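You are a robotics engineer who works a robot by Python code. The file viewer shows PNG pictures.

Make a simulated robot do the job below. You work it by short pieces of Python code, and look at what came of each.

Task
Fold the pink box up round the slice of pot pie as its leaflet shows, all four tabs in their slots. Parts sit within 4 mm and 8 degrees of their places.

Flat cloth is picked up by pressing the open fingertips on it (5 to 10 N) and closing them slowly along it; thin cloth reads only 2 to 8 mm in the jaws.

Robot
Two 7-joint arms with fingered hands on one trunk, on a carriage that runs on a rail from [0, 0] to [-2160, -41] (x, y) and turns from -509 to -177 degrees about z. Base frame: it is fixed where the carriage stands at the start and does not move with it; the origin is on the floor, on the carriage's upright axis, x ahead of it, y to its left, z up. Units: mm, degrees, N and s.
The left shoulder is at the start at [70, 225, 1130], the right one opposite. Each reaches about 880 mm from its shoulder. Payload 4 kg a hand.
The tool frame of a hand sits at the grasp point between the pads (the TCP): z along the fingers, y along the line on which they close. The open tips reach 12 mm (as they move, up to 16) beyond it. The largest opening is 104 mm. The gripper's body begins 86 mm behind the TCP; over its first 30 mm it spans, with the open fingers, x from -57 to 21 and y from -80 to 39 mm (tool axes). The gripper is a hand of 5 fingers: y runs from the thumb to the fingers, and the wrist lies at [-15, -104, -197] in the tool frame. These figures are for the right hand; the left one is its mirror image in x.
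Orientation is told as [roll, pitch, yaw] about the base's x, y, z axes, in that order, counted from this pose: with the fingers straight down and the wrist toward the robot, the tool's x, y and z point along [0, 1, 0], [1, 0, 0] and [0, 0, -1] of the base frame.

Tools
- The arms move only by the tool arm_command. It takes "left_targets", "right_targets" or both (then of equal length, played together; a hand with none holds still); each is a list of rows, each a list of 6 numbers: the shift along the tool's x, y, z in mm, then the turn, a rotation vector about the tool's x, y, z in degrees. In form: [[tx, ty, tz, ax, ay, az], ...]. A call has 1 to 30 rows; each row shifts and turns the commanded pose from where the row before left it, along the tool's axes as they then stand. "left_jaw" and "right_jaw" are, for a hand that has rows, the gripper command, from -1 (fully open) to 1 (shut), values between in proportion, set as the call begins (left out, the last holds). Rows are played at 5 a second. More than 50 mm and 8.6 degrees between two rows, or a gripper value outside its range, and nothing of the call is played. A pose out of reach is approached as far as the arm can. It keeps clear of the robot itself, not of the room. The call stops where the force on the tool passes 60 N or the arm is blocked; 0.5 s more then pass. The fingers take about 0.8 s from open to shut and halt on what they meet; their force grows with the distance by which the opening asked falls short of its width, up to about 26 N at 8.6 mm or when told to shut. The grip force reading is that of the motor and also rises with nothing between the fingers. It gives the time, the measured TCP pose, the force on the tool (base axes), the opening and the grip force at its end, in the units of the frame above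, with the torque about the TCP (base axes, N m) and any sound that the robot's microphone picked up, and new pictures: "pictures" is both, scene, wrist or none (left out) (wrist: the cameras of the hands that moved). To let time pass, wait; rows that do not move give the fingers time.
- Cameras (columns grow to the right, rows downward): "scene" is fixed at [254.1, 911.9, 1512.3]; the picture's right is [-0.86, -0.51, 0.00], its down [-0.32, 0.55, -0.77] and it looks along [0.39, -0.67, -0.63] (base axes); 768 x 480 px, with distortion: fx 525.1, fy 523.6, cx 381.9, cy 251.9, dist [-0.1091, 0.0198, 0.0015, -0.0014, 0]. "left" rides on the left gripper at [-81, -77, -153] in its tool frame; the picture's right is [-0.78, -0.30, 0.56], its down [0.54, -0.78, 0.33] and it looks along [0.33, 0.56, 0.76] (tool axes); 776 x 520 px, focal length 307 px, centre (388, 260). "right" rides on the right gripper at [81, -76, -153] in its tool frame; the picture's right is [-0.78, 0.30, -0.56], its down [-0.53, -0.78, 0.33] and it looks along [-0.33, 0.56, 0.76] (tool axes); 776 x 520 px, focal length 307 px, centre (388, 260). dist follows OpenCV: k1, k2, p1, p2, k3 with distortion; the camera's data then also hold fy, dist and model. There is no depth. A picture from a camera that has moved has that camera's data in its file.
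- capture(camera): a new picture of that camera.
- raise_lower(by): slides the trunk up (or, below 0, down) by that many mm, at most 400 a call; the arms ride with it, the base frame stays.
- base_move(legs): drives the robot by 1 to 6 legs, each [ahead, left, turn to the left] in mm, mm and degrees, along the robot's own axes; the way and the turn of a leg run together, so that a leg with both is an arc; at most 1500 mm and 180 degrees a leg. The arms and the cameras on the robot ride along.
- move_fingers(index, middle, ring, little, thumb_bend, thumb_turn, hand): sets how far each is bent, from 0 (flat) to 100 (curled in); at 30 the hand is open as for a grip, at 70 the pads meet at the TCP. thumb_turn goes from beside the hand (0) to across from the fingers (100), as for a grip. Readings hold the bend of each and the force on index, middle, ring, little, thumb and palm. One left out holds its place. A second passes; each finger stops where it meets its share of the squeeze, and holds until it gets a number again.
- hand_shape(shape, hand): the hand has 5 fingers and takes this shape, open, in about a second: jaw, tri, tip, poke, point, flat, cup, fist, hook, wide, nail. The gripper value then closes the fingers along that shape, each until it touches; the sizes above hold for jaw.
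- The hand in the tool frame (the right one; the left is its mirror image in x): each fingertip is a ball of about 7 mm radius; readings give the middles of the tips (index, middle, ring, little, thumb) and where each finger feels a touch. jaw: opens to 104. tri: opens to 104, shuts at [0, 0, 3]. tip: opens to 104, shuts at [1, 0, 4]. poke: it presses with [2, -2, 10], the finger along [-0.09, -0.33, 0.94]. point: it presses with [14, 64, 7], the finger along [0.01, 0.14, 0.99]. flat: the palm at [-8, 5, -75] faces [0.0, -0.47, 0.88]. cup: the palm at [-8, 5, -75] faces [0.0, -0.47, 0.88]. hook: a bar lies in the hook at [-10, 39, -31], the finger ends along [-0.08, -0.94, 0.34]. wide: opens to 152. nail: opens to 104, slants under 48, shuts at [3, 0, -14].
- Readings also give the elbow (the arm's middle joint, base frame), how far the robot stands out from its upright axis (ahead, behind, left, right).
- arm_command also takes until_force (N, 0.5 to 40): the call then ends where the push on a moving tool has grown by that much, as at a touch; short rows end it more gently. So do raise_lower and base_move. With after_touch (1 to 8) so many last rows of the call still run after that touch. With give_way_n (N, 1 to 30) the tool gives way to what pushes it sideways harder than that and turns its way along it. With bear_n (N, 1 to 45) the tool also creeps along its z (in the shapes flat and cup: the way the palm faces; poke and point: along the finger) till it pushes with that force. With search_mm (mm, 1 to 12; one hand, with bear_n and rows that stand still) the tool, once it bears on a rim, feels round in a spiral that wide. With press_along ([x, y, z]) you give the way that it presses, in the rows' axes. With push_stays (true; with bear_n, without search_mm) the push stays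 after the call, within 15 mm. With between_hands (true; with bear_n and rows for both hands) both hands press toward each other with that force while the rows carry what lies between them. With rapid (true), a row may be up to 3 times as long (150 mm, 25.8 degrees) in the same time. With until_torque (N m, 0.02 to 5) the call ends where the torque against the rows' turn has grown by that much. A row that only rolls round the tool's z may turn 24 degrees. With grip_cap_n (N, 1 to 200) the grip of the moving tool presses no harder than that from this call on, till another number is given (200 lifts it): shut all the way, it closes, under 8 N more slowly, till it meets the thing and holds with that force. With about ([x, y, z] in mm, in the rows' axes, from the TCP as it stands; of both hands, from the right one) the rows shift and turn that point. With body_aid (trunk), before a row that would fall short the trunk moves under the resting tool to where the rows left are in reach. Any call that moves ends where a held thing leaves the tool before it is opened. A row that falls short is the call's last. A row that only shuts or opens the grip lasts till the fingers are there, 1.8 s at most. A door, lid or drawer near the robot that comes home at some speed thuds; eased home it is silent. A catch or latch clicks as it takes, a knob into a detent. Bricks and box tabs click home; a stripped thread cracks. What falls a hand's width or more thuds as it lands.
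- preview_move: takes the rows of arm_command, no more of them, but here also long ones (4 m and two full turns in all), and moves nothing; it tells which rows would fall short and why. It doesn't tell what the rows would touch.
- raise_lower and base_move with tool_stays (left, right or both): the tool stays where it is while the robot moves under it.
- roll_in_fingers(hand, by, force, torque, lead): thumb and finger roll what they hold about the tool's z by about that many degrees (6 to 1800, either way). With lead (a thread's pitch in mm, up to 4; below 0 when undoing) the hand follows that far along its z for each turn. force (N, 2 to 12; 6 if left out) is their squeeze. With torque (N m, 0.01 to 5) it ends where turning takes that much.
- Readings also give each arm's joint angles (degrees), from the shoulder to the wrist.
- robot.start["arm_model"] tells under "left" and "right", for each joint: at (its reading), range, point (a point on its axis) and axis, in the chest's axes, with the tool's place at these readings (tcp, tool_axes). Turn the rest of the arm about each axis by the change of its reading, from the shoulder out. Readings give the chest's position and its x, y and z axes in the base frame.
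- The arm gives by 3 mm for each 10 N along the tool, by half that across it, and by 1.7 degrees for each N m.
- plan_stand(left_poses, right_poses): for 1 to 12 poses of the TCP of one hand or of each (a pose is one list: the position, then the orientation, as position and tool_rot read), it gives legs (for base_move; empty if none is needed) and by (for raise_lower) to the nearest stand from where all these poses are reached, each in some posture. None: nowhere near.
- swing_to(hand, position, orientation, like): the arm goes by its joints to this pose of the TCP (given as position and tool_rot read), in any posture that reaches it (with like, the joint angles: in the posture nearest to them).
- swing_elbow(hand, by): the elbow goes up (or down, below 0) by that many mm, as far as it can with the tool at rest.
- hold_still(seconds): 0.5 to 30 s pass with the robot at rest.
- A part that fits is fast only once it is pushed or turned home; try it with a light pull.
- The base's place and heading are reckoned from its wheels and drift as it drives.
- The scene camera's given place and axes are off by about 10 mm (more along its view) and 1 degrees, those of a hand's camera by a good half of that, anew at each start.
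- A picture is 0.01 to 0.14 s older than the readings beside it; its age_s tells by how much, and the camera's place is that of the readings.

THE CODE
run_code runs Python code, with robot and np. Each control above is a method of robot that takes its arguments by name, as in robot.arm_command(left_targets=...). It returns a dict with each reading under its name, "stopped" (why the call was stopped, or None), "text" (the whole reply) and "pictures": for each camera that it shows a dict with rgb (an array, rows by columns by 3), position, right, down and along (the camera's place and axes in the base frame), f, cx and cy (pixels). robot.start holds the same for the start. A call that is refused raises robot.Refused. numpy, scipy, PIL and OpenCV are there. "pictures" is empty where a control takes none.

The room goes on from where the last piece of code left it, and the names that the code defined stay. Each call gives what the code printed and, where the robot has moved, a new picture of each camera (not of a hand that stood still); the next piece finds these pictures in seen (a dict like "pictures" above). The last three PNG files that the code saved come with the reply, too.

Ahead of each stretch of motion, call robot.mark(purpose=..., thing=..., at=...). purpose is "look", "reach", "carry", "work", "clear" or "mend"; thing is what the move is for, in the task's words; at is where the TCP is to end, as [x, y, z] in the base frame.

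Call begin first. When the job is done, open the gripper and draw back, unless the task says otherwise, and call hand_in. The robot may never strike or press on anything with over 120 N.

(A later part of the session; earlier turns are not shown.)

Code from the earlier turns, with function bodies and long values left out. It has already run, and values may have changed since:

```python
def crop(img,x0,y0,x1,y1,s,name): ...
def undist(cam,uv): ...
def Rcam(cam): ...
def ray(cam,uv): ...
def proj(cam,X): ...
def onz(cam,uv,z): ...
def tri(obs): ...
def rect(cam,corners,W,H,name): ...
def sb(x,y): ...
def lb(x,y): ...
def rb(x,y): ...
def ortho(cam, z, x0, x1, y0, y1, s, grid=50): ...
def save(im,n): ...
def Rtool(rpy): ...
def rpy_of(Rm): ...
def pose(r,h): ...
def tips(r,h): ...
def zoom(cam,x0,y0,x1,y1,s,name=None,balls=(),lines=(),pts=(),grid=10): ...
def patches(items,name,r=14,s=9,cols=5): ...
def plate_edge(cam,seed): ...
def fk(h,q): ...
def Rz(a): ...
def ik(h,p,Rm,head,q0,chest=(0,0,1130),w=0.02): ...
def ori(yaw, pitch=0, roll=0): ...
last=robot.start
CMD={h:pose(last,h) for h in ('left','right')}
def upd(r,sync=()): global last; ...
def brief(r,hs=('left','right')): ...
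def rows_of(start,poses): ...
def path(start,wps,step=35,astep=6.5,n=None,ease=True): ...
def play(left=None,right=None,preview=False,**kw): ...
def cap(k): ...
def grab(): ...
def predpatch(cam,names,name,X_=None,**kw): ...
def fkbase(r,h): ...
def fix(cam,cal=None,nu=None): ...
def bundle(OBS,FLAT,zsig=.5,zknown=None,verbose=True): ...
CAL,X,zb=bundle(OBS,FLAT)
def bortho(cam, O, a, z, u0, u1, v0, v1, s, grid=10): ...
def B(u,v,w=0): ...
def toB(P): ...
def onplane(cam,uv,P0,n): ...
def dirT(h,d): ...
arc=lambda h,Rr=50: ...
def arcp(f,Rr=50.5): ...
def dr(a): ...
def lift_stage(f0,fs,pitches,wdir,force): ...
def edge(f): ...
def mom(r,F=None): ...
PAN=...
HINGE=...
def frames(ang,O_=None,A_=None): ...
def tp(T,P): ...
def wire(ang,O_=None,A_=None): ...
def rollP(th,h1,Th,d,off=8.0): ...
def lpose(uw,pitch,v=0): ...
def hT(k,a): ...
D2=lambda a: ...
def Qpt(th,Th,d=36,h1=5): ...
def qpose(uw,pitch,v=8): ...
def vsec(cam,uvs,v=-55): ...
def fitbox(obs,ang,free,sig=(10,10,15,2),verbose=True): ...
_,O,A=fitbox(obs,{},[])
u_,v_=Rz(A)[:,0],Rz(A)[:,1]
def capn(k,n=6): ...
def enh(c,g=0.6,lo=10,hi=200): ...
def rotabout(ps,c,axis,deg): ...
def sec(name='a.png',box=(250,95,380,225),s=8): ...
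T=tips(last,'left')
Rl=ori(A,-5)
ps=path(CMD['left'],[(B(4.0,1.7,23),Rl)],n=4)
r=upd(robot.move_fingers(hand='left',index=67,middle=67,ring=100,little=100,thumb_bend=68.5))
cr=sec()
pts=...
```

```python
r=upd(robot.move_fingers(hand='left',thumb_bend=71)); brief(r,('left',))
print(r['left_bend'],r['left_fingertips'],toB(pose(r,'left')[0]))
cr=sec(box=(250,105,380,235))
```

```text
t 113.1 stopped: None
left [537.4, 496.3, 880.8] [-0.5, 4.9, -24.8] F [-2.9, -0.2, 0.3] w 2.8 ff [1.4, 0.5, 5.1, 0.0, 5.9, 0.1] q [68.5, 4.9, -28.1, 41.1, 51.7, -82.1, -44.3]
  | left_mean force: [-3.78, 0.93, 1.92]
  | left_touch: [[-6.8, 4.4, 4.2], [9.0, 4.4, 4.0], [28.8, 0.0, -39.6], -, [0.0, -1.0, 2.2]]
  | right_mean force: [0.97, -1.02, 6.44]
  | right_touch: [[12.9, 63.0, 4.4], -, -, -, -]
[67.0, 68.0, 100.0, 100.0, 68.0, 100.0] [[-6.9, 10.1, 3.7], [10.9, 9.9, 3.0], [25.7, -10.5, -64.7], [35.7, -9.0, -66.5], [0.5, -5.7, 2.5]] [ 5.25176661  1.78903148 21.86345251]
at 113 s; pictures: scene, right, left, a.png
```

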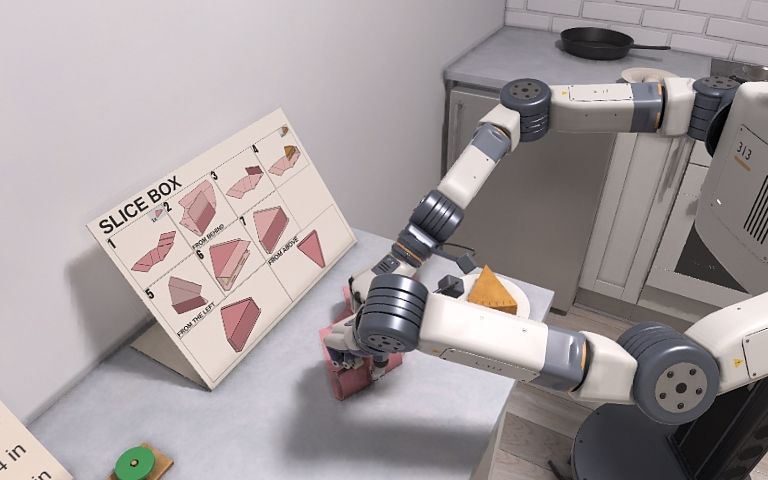

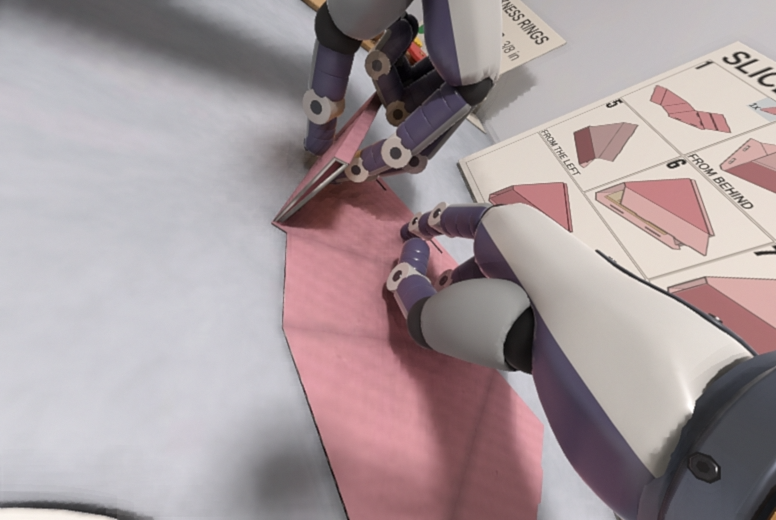

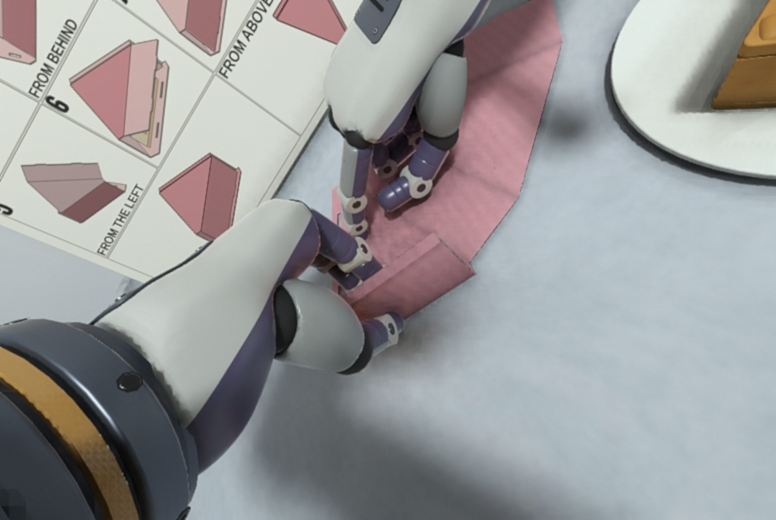

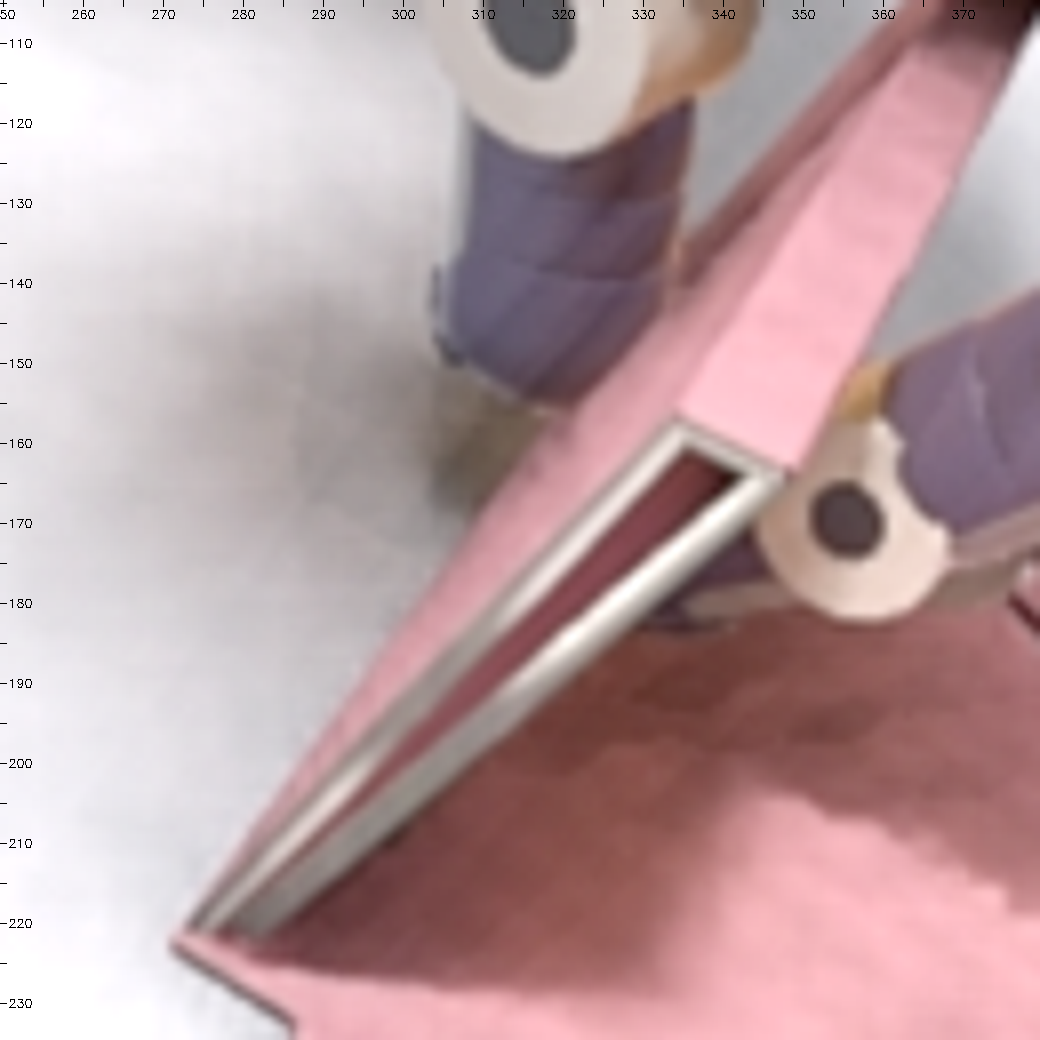

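```python
cr=capn('right',6); cs=capn('scene',3)
zoom(enh(fix(cr),0.75),262,150,362,240,10,'a.png',grid=5)
zoom(fix(cr),260,150,560,520,3,'b.png',grid=10)
for p in [(270.7,222.3),(286.5,232.5),(283,328),(543,425),(376,178),(386,189)]:
    print(p,toB(onz(fix(cr),[p],zb)).round(1))
```

```text
(270.7, 222.3) [[  5.4 -56.6   1.8]]
(286.5, 232.5) [[ 14.  -56.4   1.8]]
(283, 328) [[  34.6 -102.1    1.8]]
(543, 425) [[213.5 -71.4   1.8]]
(376, 178) [[43.5 46.4  1.8]]
(386, 189) [[54.3 42.8  1.8]]
at 113 s; pictures: a.png, b.png
```

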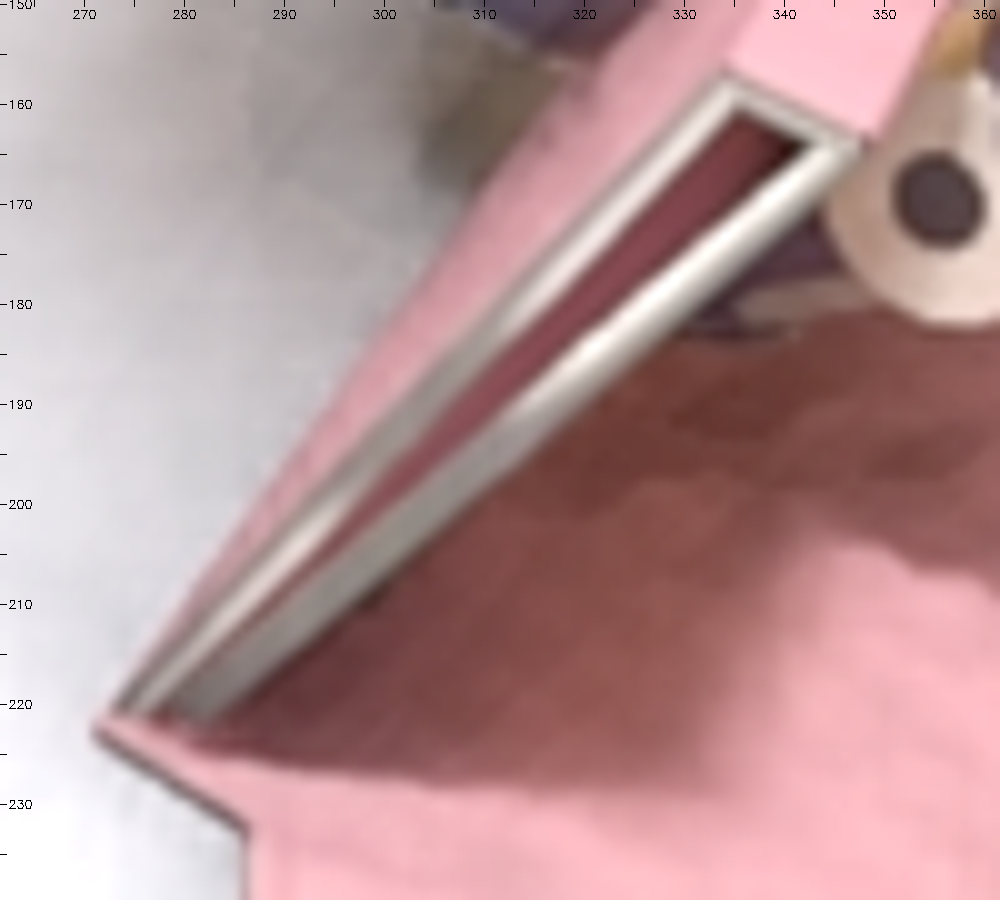

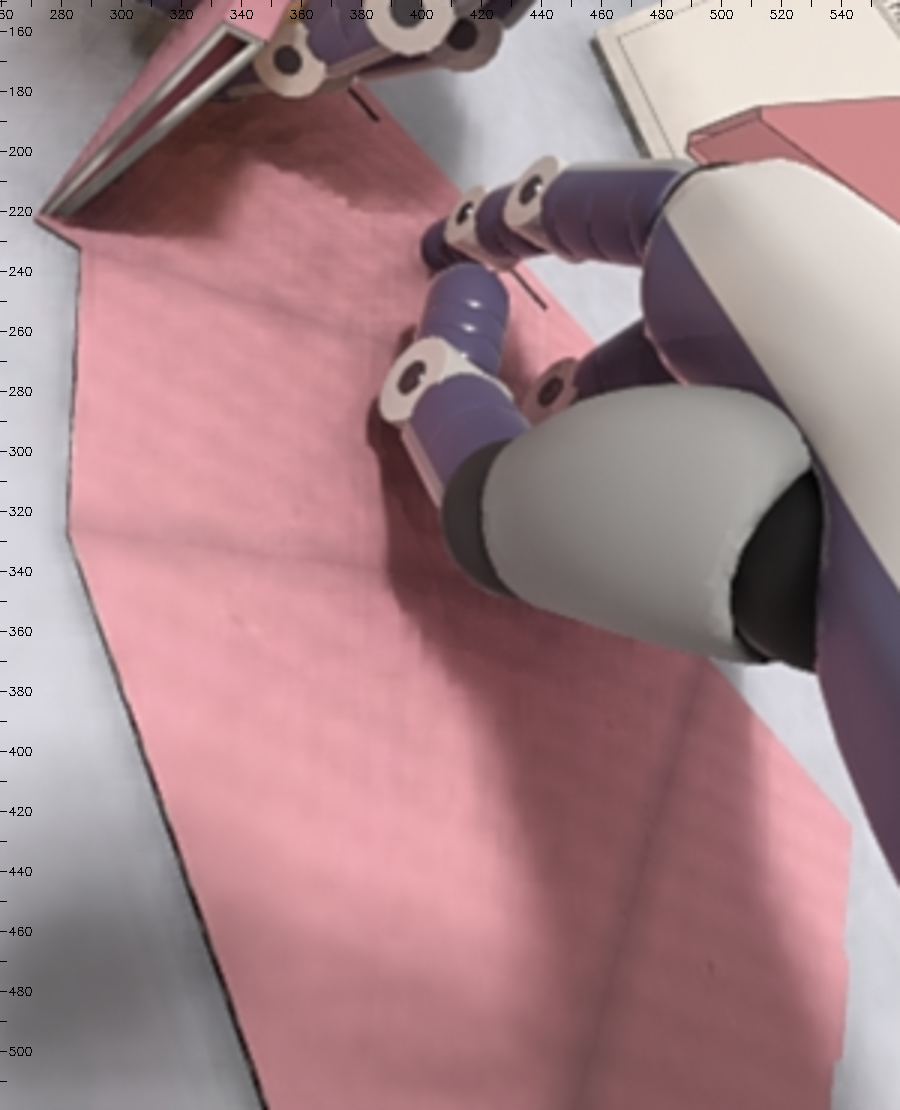

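```python
print(zb,O,A)
obs=[(cr,(270.7,222.3),'floor',(-0.9,-56)),(cr,(286.5,232.5),'floor',(8.0,-56)),(cr,(283,328),'wallL',(26.5,-102.1)),(cr,(543,425),'wallR',(207,-80.5))]
a,O_,A_=fitbox(obs,{},[],sig=(10,10,15,0.3))
zoom(fix(cs),300,270,460,420,6,'a.png',lines=wire({'back':100,'strip':70,'flap':115},O_,A_))
zoom(fix(cr),260,150,560,520,3,'b.png',lines=wire({'back':100,'strip':70,'flap':115},O_,A_));
```

```text
860.7678654922506 [531.88342298 496.89081654 858.93654749] -24.92456276387492
{} [534.4 494.6 860.7] -22.12 res [[-0.9, 0.1], [-0.2, 0.2], [0.8, -0.6], [0.4, 0.2]]
at 113 s; pictures: a.png, b.png
```

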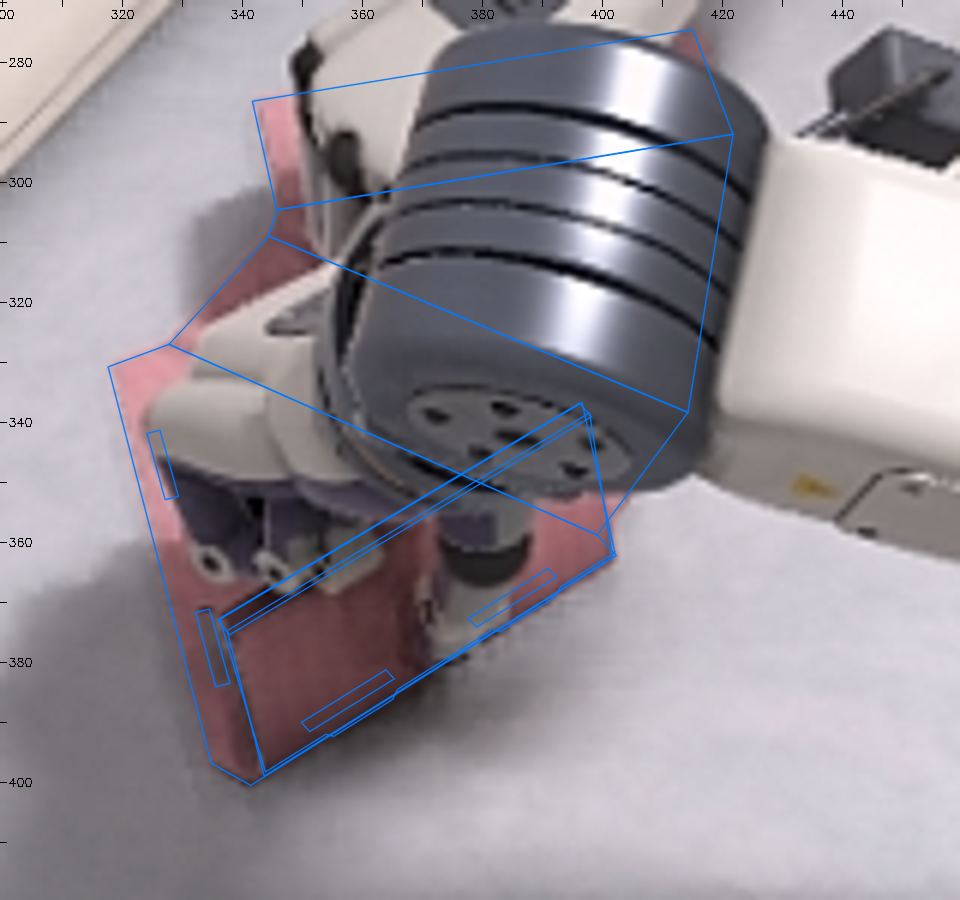

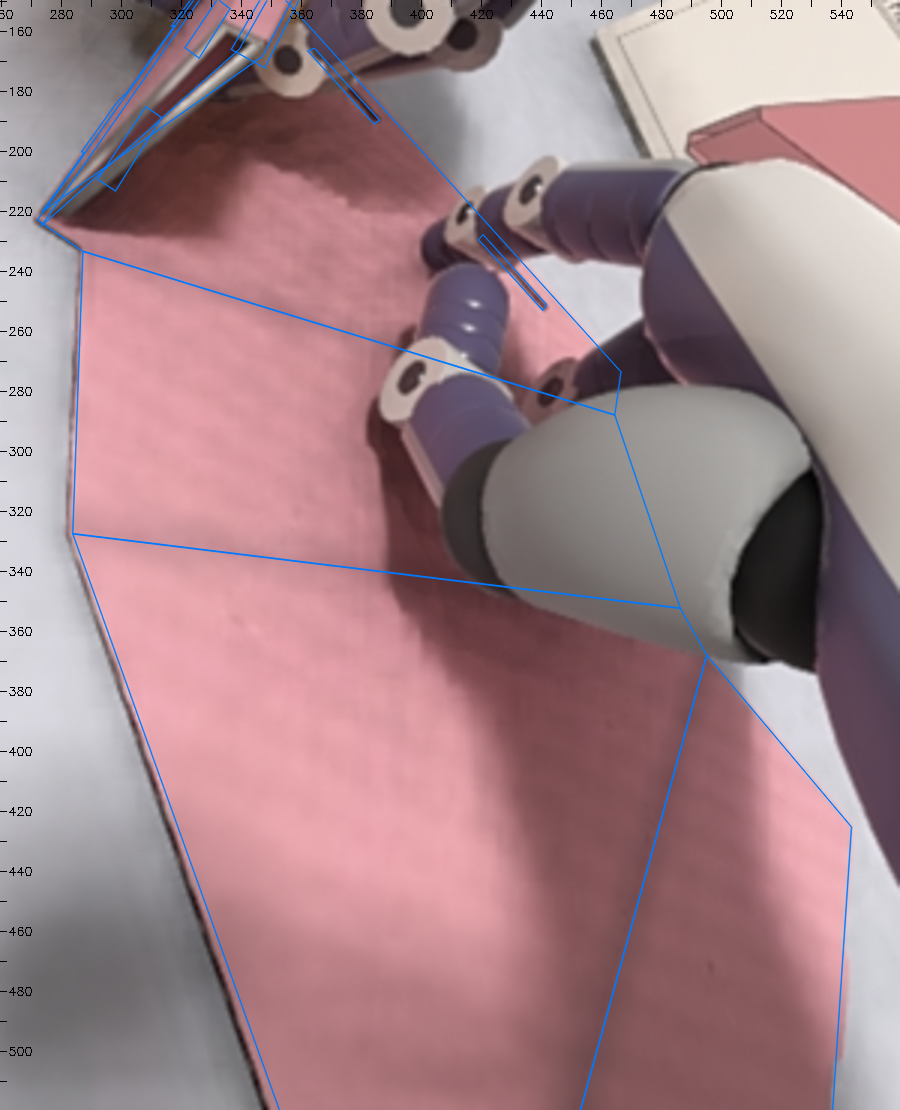

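```python
def setbox(O_,A_):
    global O,A,u_,v_
    O=np.array(O_,float); A=float(A_); u_=Rz(A)@[1,0,0.]; v_=Rz(A)@[0,1,0.]
setbox(O_,A_)
pts={'floorcorner':(270.7,222.3),'wallbot':(274.7,220.7),'flapbot':(280.5,221.7),'stripTopL':(334.3,155.8),'stripTopR':(349.5,163.3),'inL':(335.7,160.3),'inR':(342.2,164)}
for v in (-56,-54,-53):
    print(v,{k:vsec(cr,[p],v)[0][[0,2]].tolist() for k,p in pts.items()})
print([toB(t).round(1) for t in tips(last,'left')], toB(pose(last,'left')[0]))
print(PAN, HINGE if 'HINGE' in globals() else '')
```

```text
-56 {'floorcorner': [-0.6, 0.4], 'wallbot': [0.5, 2.8], 'flapbot': [2.9, 4.3], 'stripTopL': [5.8, 50.4], 'stripTopR': [12.1, 51.9], 'inL': [7.2, 49.2], 'inR': [10.0, 49.6]}
-54 {'floorcorner': [-0.7, -1.6], 'wallbot': [0.5, 0.8], 'flapbot': [2.9, 2.3], 'stripTopL': [5.8, 49.3], 'stripTopR': [12.2, 50.8], 'inL': [7.2, 48.0], 'inR': [10.1, 48.5]}
-53 {'floorcorner': [-0.7, -2.6], 'wallbot': [0.4, -0.2], 'flapbot': [2.9, 1.3], 'stripTopL': [5.8, 48.7], 'stripTopR': [12.3, 50.2], 'inL': [7.3, 47.5], 'inR': [10.2, 47.9]}
[array([11.5, -4.7, 15.6]), array([12.2, 13.1, 16.1]), array([-1.6, 29.2, 85.2]), array([ 0.5, 39.1, 86.8]), array([-3.8,  3.5, 18.1])] [ 2.10217486  2.72557477 20.06585165]
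{'back': [(0, -55), (-49.5, -55), (-49.5, 55), (0, 55)], 'strip': [(-49.5, -55), (-54.5, -55), (-54.5, 55), (-49.5, 55)], 'flap': [(-54.5, -55), (-103.3, -55), (-103.3, -37), (-105.3, -35), (-105.3, -17), (-103.3, -15), (-103.3, 15), (-105.3, 17), (-105.3, 35), (-103.3, 37), (-103.3, 55), (-54.5, 55)], 'wallL': [(8.5, -56), (26.5, -102.1), (155.5, -51.6), (137.5, -5.5)], 'lid': [(26.5, -102.1), (103, -184), (163, -59.5), (155.5, -51.6)], 'wallR': [(103, -184), (147.3, -205.5), (207, -80.5), (163, -59.5)]} {'back': ((0, -55), (0, 55)), 'strip': ((-49.5, -55), (-49.5, 55)), 'flap': ((-54.5, -55), (-54.5, 55)), 'wallL': ((137.5, -5.5), (8.5, -56)), 'lid': ((155.5, -51.6), (26.5, -102.1)), 'wallR': ((163, -59.5), (103, -184))}
at 113 s; pictures: none, as the robot has not moved
```

```python
r=upd(robot.move_fingers(hand='left',thumb_bend=68.5,index=68.2,middle=68.8)); 
print(r['left_bend'],r['left_fingertips'],r['left_finger forces'],toB(pose(r,'left')[0]),toB(CMD['left'][0]))
pc=toB(CMD['left'][0])
Rl=ori(A,-5)
r=play(left=path(CMD['left'],[(B(pc[0]-1.0,1.5,pc[2]+3),Rl)],n=3)); brief(r,('left',))
print(r['left_bend'],r['left_fingertips'],toB(pose(r,'left')[0]))
cr=sec(box=(250,105,380,235))
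```

```text
[67.0, 68.0, 100.0, 100.0, 66.0, 100.0] [[-6.4, 9.8, 4.1], [11.1, 8.5, 3.4], [25.7, -8.8, -62.8], [35.7, -9.0, -66.5], [1.0, -8.0, 1.2]] [0.1, 0.3, 3.0, 0.0, 4.9, 0.0] [ 0.5559905   3.60836236 19.06585165] [ 0.8475507   2.69792548 21.20239914]
t 115.4 stopped: stopped in row 2 (left hand): the held thing left the tool; the commanded pose is now the measured one
left [538.1, 496.5, 880.4] [-0.5, 4.8, -24.6] F [-0.2, 0.5, 0.4] w 12.2 ff [0.1, 0.1, 0.1, 0.0, 0.3, 0.0] q [68.3, 4.9, -28.0, 41.3, 51.6, -82.0, -44.0]
  | right_touch: [[13.7, 61.1, 4.0], -, -, -, -]
  | left joints allow a turn about the tool's z of: [10.0, -120.0]
  | stopped in row 2 (left hand): the held thing left the tool; the commanded pose is now the measured one
[69.0, 68.0, 100.0, 100.0, 62.0, 100.0] [[-6.2, 8.7, 5.0], [9.5, 8.6, 4.1], [25.7, -8.8, -62.8], [35.7, -9.0, -66.5], [-0.2, -17.0, 2.2]] [ 2.67535323  3.17442502 19.66585165]
at 115 s; pictures: scene, left, a.png
```

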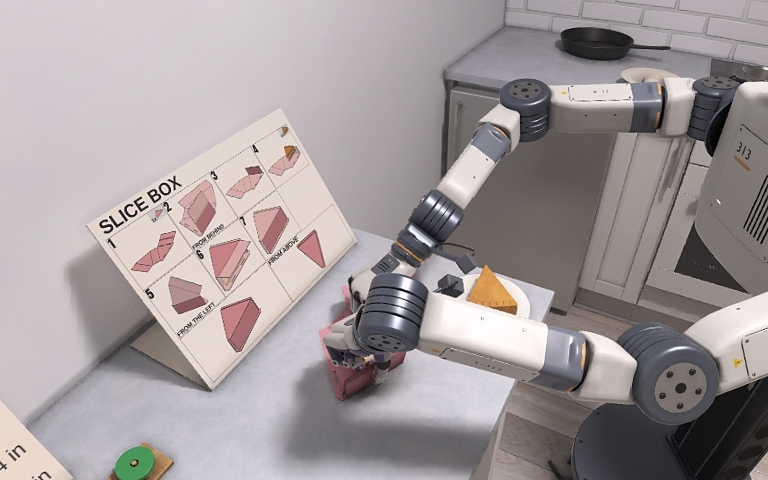

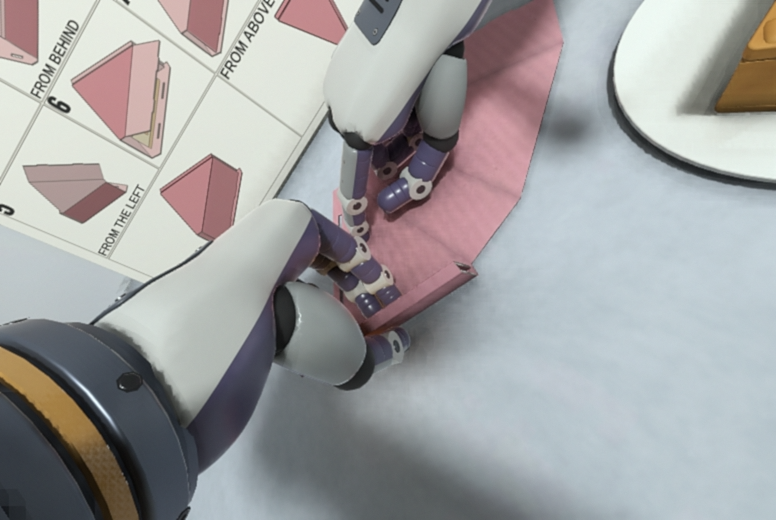

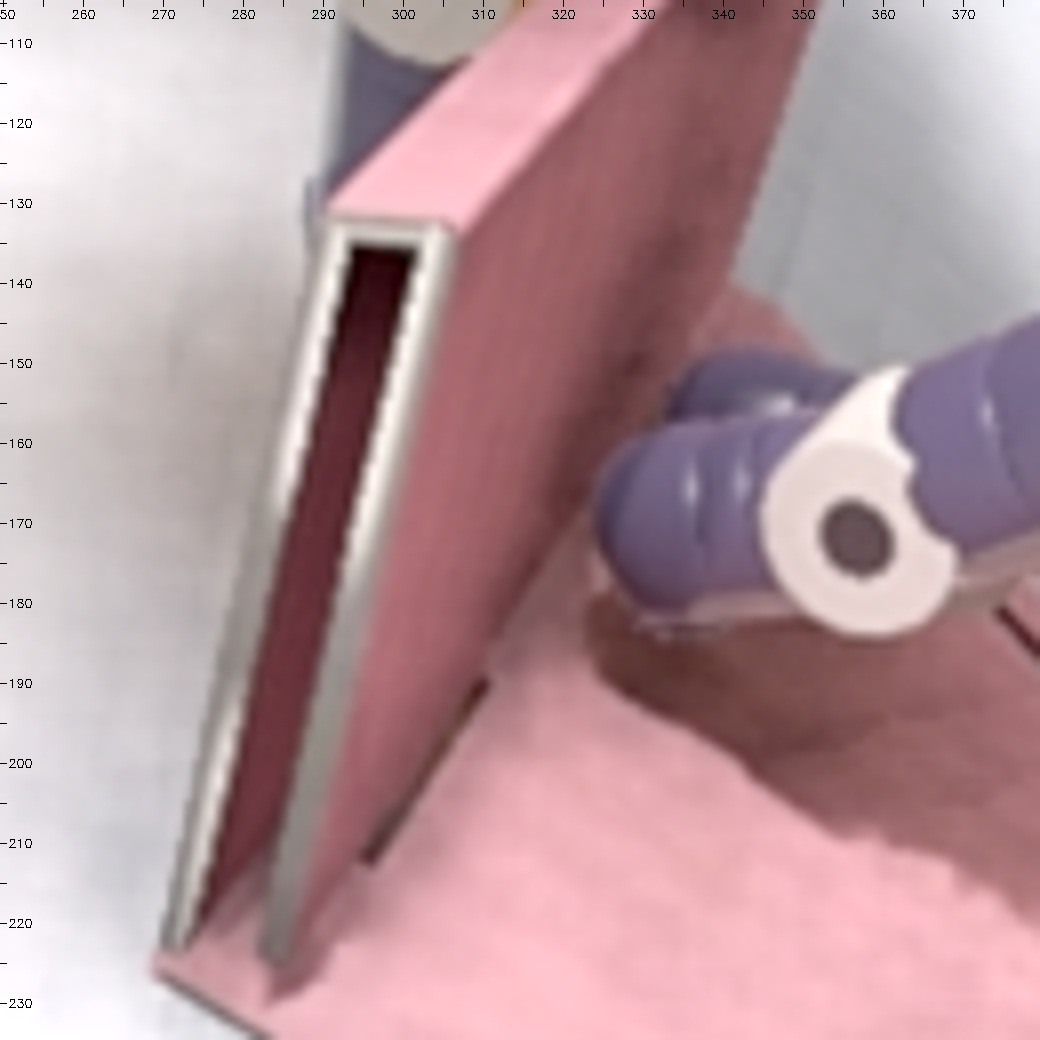

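```python
cr=capn('right',6)
zoom(enh(fix(cr),0.75),262,175,327,240,15,'a.png',grid=5)
pts={'floorcorner':(268.5,225.3),'wallbot':(271.7,223),'flapbot':(283.7,225),'stripTopL':(290.7,130.7),'stripTopR':(307,132.7),'inL':(293.7,135.3),'inR':(301.7,135.7)}
for v in (-56,-53):
    print(v,{k:vsec(cr,[p],v)[0][[0,2]].tolist() for k,p in pts.items()})
for p in [(268.5,225.3),(296.3,213.3),(311,189.5)]:
    print(p,toB(onz(fix(cr),[p],O[2])).round(1))
print([toB(t).round(1) for t in tips(last,'left')])
```

```text
-56 {'floorcorner': [0.3, -2.0], 'wallbot': [0.9, 0.5], 'flapbot': [5.9, 3.6], 'stripTopL': [-11.1, 47.3], 'stripTopR': [-5.9, 50.9], 'inL': [-9.5, 46.5], 'inR': [-7.0, 48.5]}
-53 {'floorcorner': [0.2, -5.1], 'wallbot': [0.8, -2.6], 'flapbot': [6.0, 0.7], 'stripTopL': [-11.5, 45.6], 'stripTopR': [-6.2, 49.2], 'inL': [-9.8, 44.8], 'inR': [-7.3, 46.8]}
(268.5, 225.3) [[  0.3 -58.    0. ]]
(296.3, 213.3) [[  8.1 -39.8   0. ]]
(311, 189.5) [[  7.9 -15.    0. ]]
[array([10.7, -3.4, 14. ]), array([11.3, 12.3, 14.8]), array([ 0.3, 29.5, 82.8]), array([ 0.8, 39.6, 86.4]), array([-14.4,   3.7,  18.9])]
at 115 s; pictures: a.png
```

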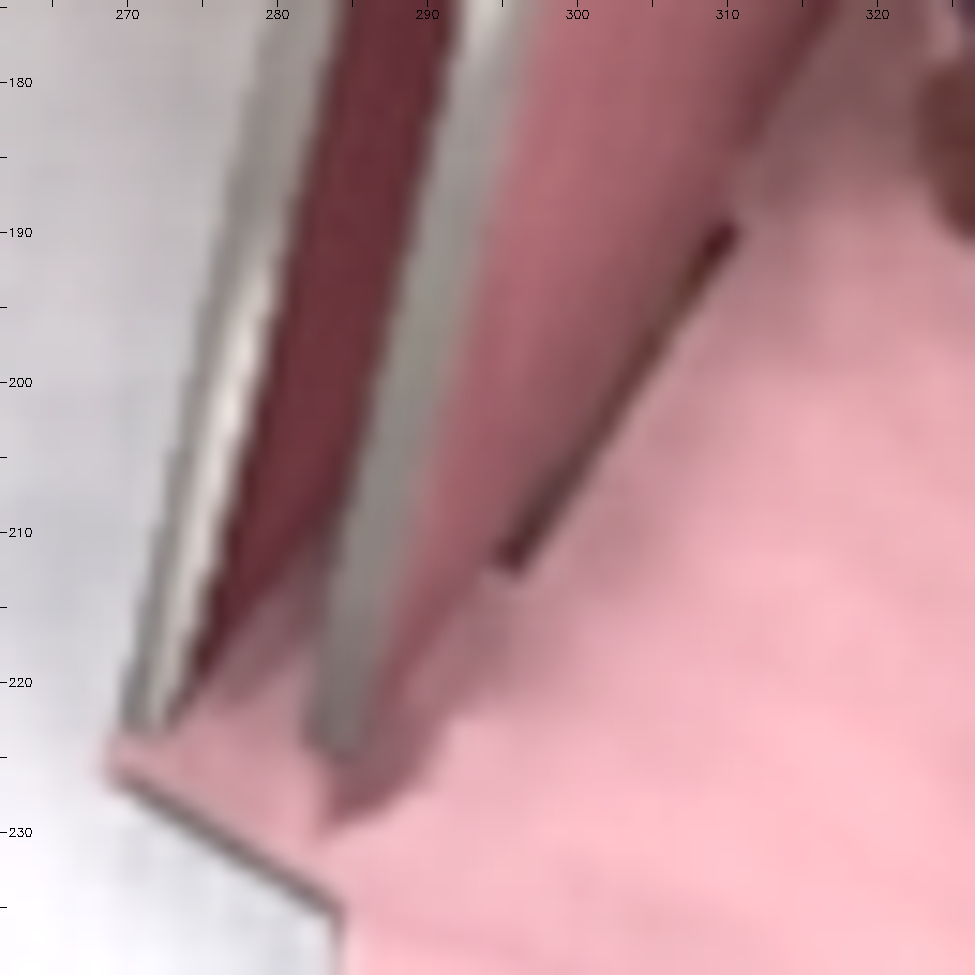

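```python
pc=toB(CMD['left'][0]); print(pc)
Rl=ori(A,-5)
r=play(left=path(CMD['left'],[(B(pc[0]+7.5,1.5,pc[2]+1.5),Rl)],n=5)); brief(r,('left',))
print(r['left_bend'],r['left_fingertips'],toB(pose(r,'left')[0]))
cr=sec(box=(250,105,380,235))
```

```text
[ 2.67535323  3.17442502 19.66585165]
t 116.9 stopped: None
left [542.9, 492.7, 881.5] [-0.3, 5.1, -22.4] F [-1.5, 1.6, 0.2] w 10.9 ff [0.0, 0.0, 0.0, 0.0, 1.6, 0.0] q [68.3, 4.3, -28.4, 41.7, 50.3, -81.2, -41.1]
  | left_touch: [-, -, -, -, [0.4, -9.3, 0.5]]
  | right_touch: [[14.4, 61.7, 4.7], -, -, -, -]
  | left joints allow a turn about the tool's z of: [10.0, -120.0]
[69.0, 68.0, 100.0, 100.0, 62.0, 100.0] [[-6.3, 9.8, 3.8], [9.4, 9.6, 4.2], [25.7, -8.8, -62.8], [35.7, -9.0, -66.5], [1.9, -14.6, 1.3]] [ 8.5529036   1.46141548 20.76585165]
at 117 s; pictures: scene, right, left, a.png
```

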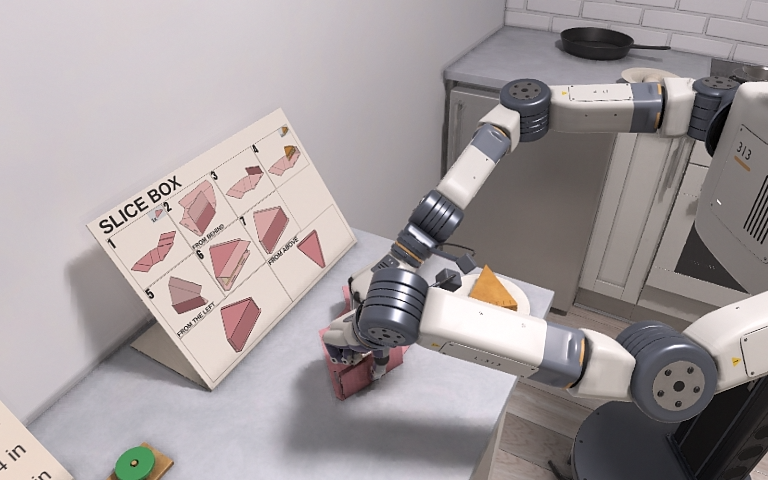

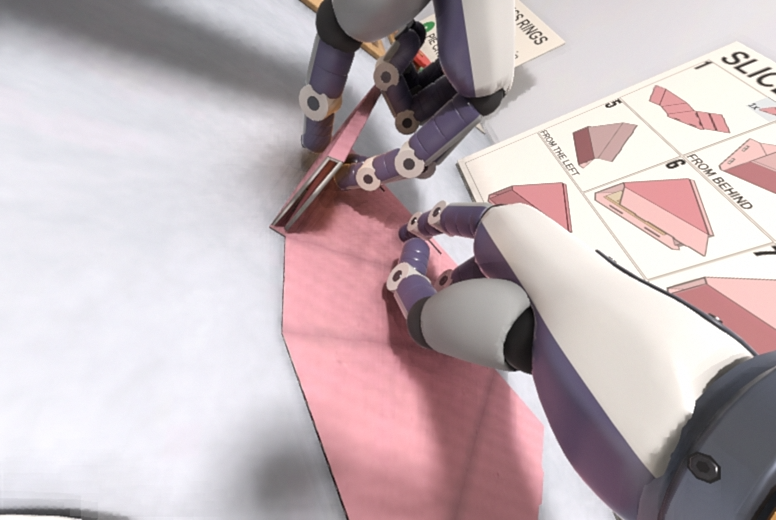

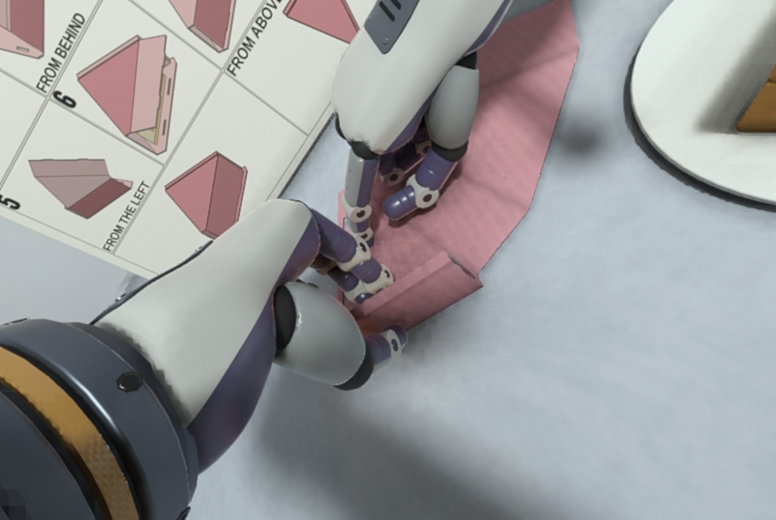

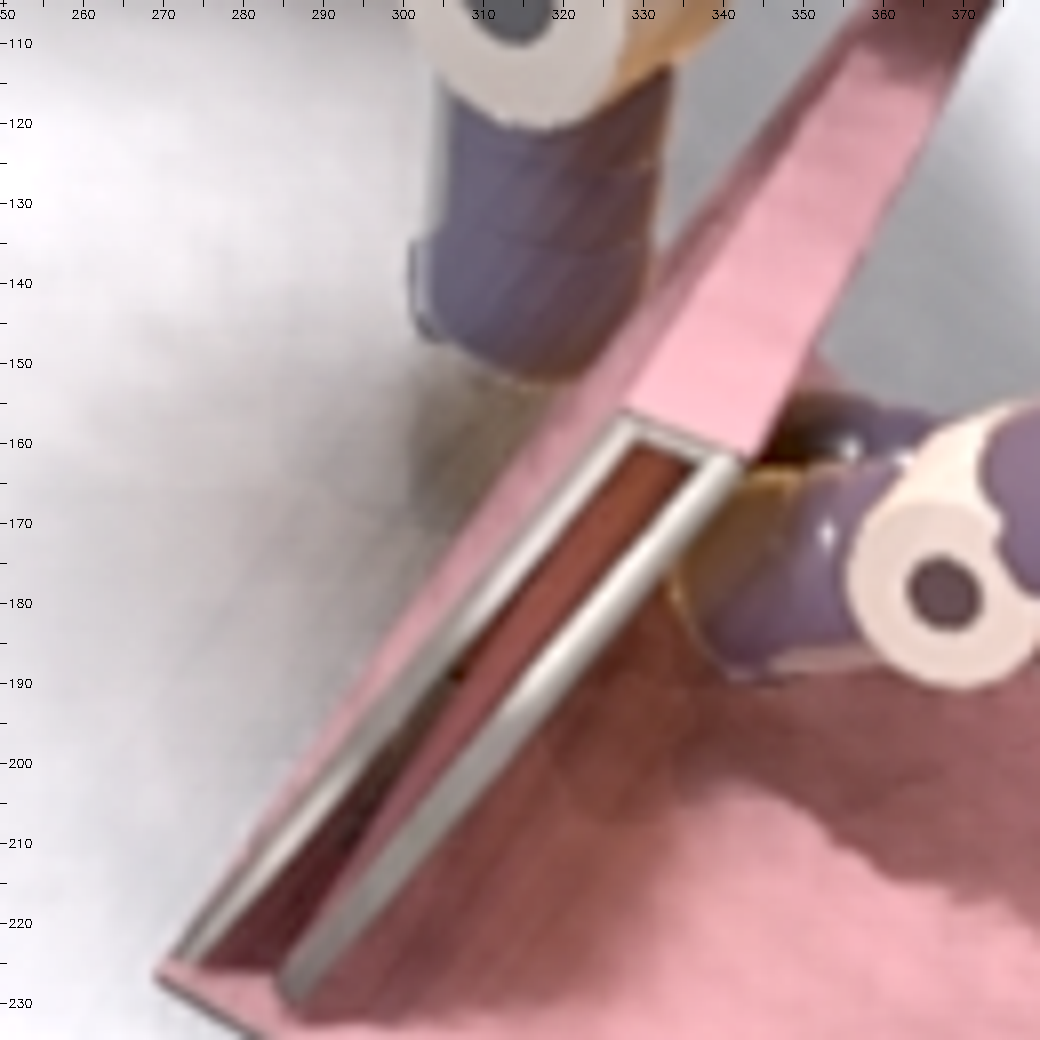

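```python
cr=capn('right',6)
zoom(enh(fix(cr),0.6),262,175,327,240,15,'a.png',grid=5)
pts={'floorcorner':(268.8,226.3),'wallbot':(272.7,224.3),'flapbot':(285.7,229.3),'stripTopL':(327.7,155),'stripTopR':(343.7,161.7),'inL':(329.7,159.5),'inR':(337,162.5)}
for v in (-56,-53):
    print(v,{k:vsec(cr,[p],v)[0][[0,2]].tolist() for k,p in pts.items()})
for p in [(268.8,226.3),(305.5,188),(308,190),(292,209.5)]:
    print(p,toB(onz(fix(cr),[p],O[2])).round(1))
print([toB(t).round(1) for t in tips(last,'left')], toB(fix(cr)['position']))
```

```text
-56 {'floorcorner': [0.4, -2.3], 'wallbot': [1.4, 0.2], 'flapbot': [7.5, 2.0], 'stripTopL': [4.3, 48.7], 'stripTopR': [10.6, 50.6], 'inL': [5.9, 47.6], 'inR': [8.7, 48.5]}
-53 {'floorcorner': [0.3, -5.4], 'wallbot': [1.3, -2.8], 'flapbot': [7.6, -0.9], 'stripTopL': [4.3, 46.9], 'stripTopR': [10.8, 48.9], 'inL': [5.9, 45.8], 'inR': [8.9, 46.8]}
(268.8, 226.3) [[  0.5 -58.3   0. ]]
(305.5, 188) [[  4.7 -16.8   0. ]]
(308, 190) [[  6.4 -17.    0. ]]
(292, 209.5) [[  5. -39.   0.]]
[array([17.9, -4.9, 16.1]), array([17.8, 10.8, 15.7]), array([ 5.5, 27.5, 84. ]), array([ 5.7, 37.5, 87.6]), array([-6.1,  3.4, 20.8])] [   3.57939613 -167.53731207  112.7518096 ]
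at 117 s; pictures: a.png
```

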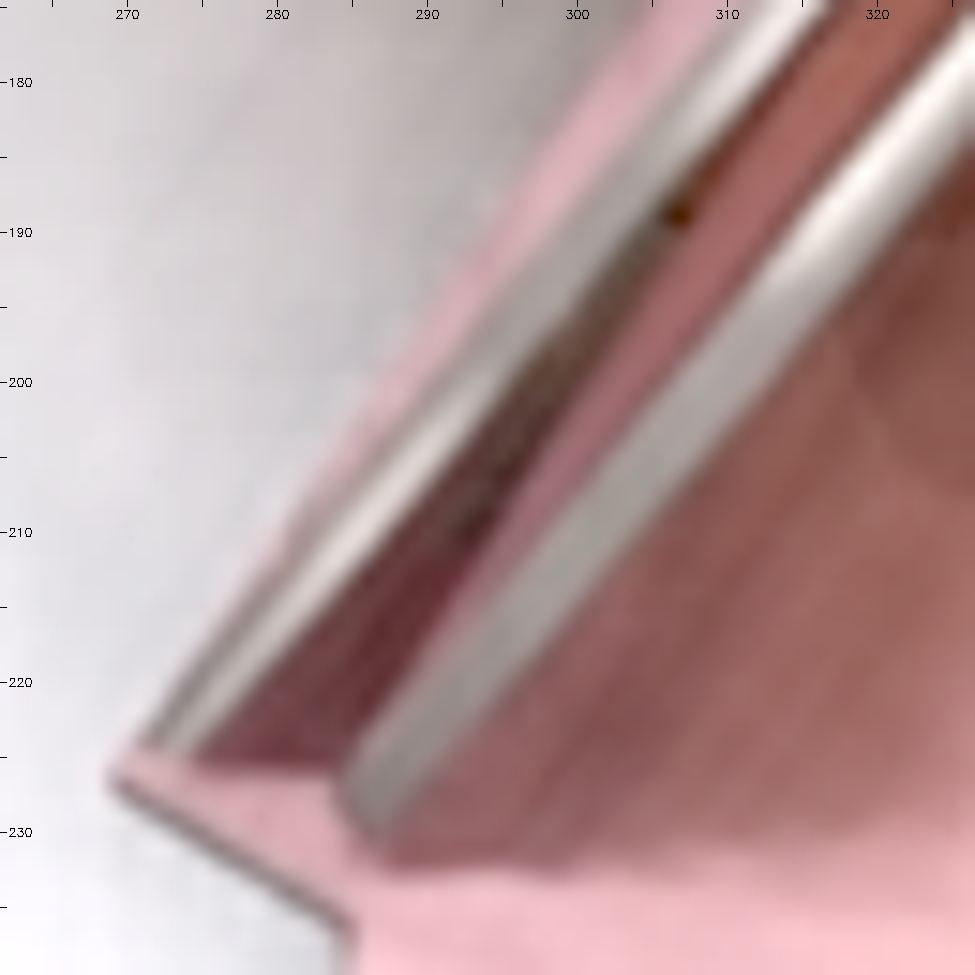

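```python
pc=toB(CMD['left'][0]); print(pc)
r=play(left=path(CMD['left'],[(B(pc[0]+4.3,1.5,pc[2]),Rl)],n=4)); brief(r,('left',))
print(r['left_bend'],r['left_fingertips'],toB(pose(r,'left')[0]))
cr=capn('right',6)
zoom(enh(fix(cr),0.7),255,120,385,240,8,'a.png',grid=5);
```

```text
[10.17535323  1.5        21.16585165]
t 118.1 stopped: None
left [546.7, 491.7, 881.8] [-0.4, 4.8, -21.9] F [-1.2, 1.6, -0.5] w 11.4 ff [0.0, 0.0, 0.0, 0.1, 1.9, 0.1] q [69.0, 3.8, -28.4, 40.5, 50.1, -80.6, -41.0]
  | left_touch: [-, -, -, -, [-0.4, -8.7, 3.2]]
  | right_touch: [[14.3, 60.5, 5.6], -, -, -, -]
  | left joints allow a turn about the tool's z of: [10.0, -120.0]
  | heard: click, click
[68.0, 68.0, 100.0, 100.0, 62.0, 100.0] [[-6.3, 9.8, 3.8], [9.4, 9.6, 4.2], [25.7, -8.8, -62.8], [35.7, -9.0, -66.5], [0.2, -16.4, 2.3]] [12.44977185  1.96581397 21.06585165]
at 118 s; pictures: scene, right, left, a.png
```

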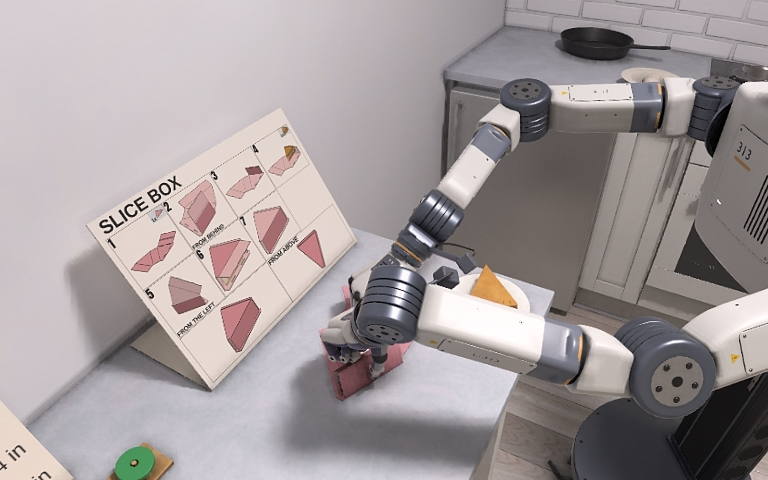

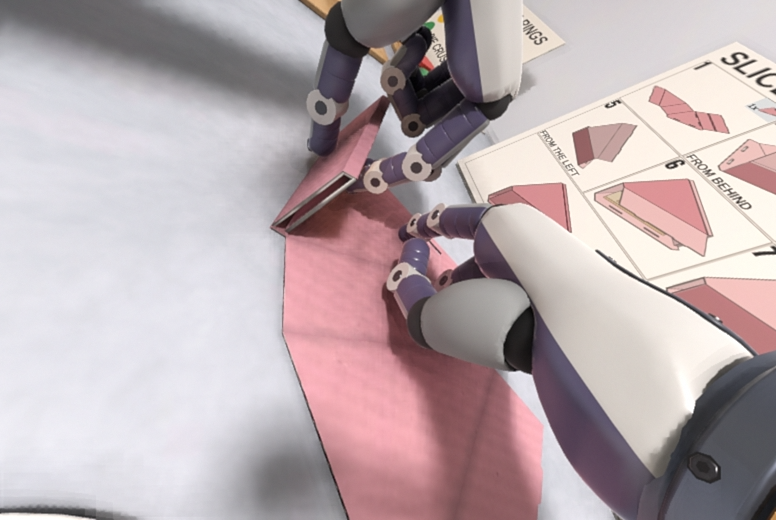

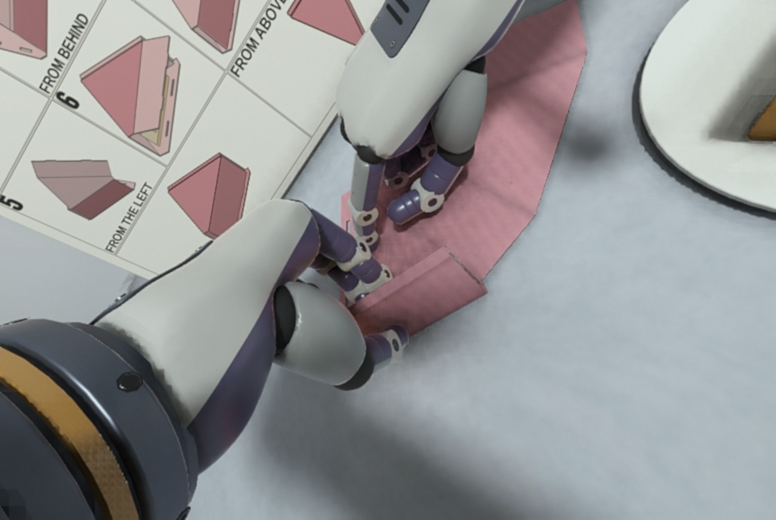

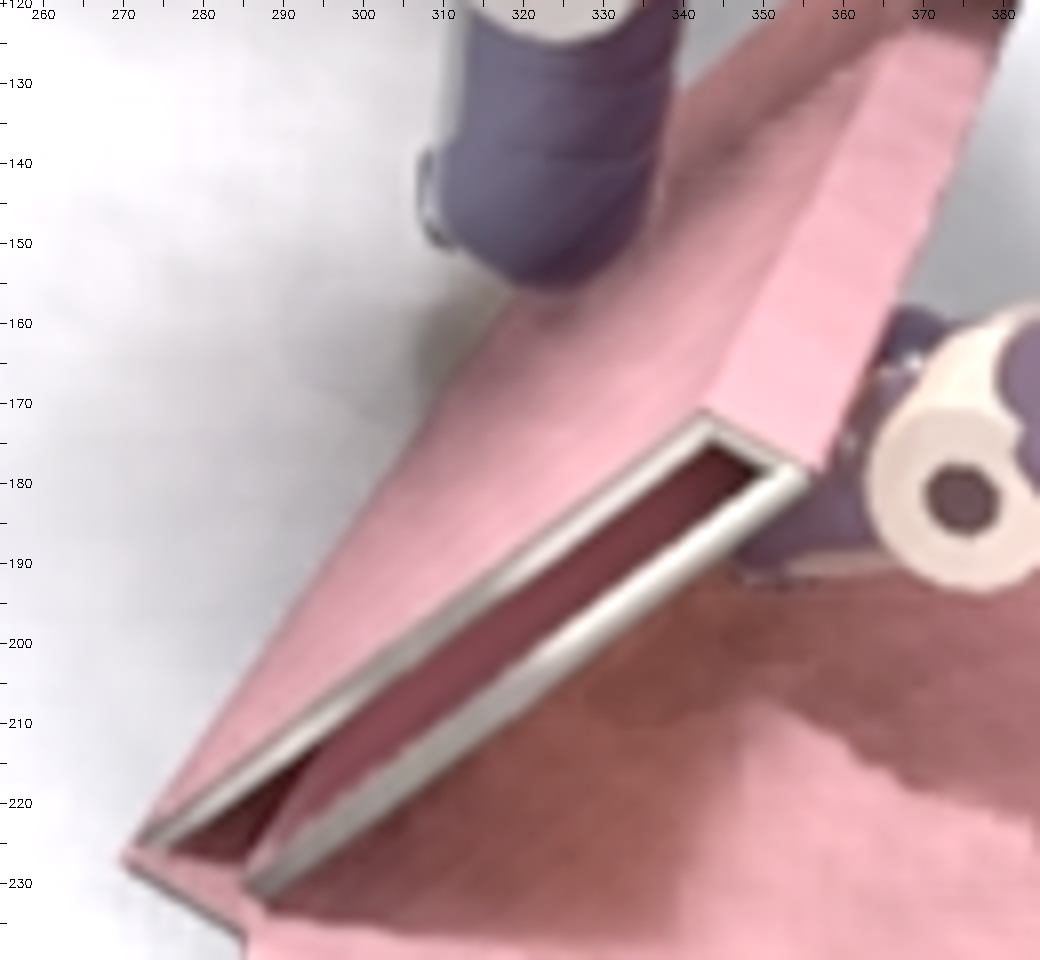

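```python
robot.mark(purpose='work',thing='pink box: set the back wall upright',at=[538,495,876])
p0,R0c=CMD['left']
low=(p0-2.0*u_+np.array([0,0,-5.0]),R0c)
hc=B(1.3,0,-1)
ps=path(CMD['left'],[low],n=2)+[rotabout(low,hc,v_,-d) for d in np.linspace(0,17,8)[1:]]
r=play(left=ps); brief(r,('left',))
print(r['left_bend'],r['left_fingertips'],toB(pose(r,'left')[0]))
cr=capn('right',4)
zoom(enh(fix(cr),0.7),255,110,385,240,8,'a.png',grid=5);
```

```text
t 120.4 stopped: None
left [538.6, 493.9, 880.8] [0.1, -11.7, -22.1] F [-0.4, 1.2, 1.3] w 7.1 ff [0.4, 0.3, 0.1, 0.0, 0.8, 0.0] q [56.8, 9.4, -20.3, 57.1, 57.3, -74.3, -44.2]
  | left_touch: [[-7.6, 15.5, -26.6], -, -, -, [-0.9, -3.6, 2.5]]
  | right_touch: [[14.7, 61.7, 4.0], -, -, -, -]
  | left joints allow a turn about the tool's z of: [30.0, -150.0]
[66.0, 68.0, 100.0, 100.0, 63.0, 100.0] [[-6.3, 9.7, 5.4], [10.5, 10.5, 3.7], [24.7, -10.0, -62.8], [35.7, -9.0, -66.5], [-1.1, -10.5, 0.0]] [ 4.11752713  0.95403441 20.06585165]
at 121 s; pictures: scene, right, left, a.png
```

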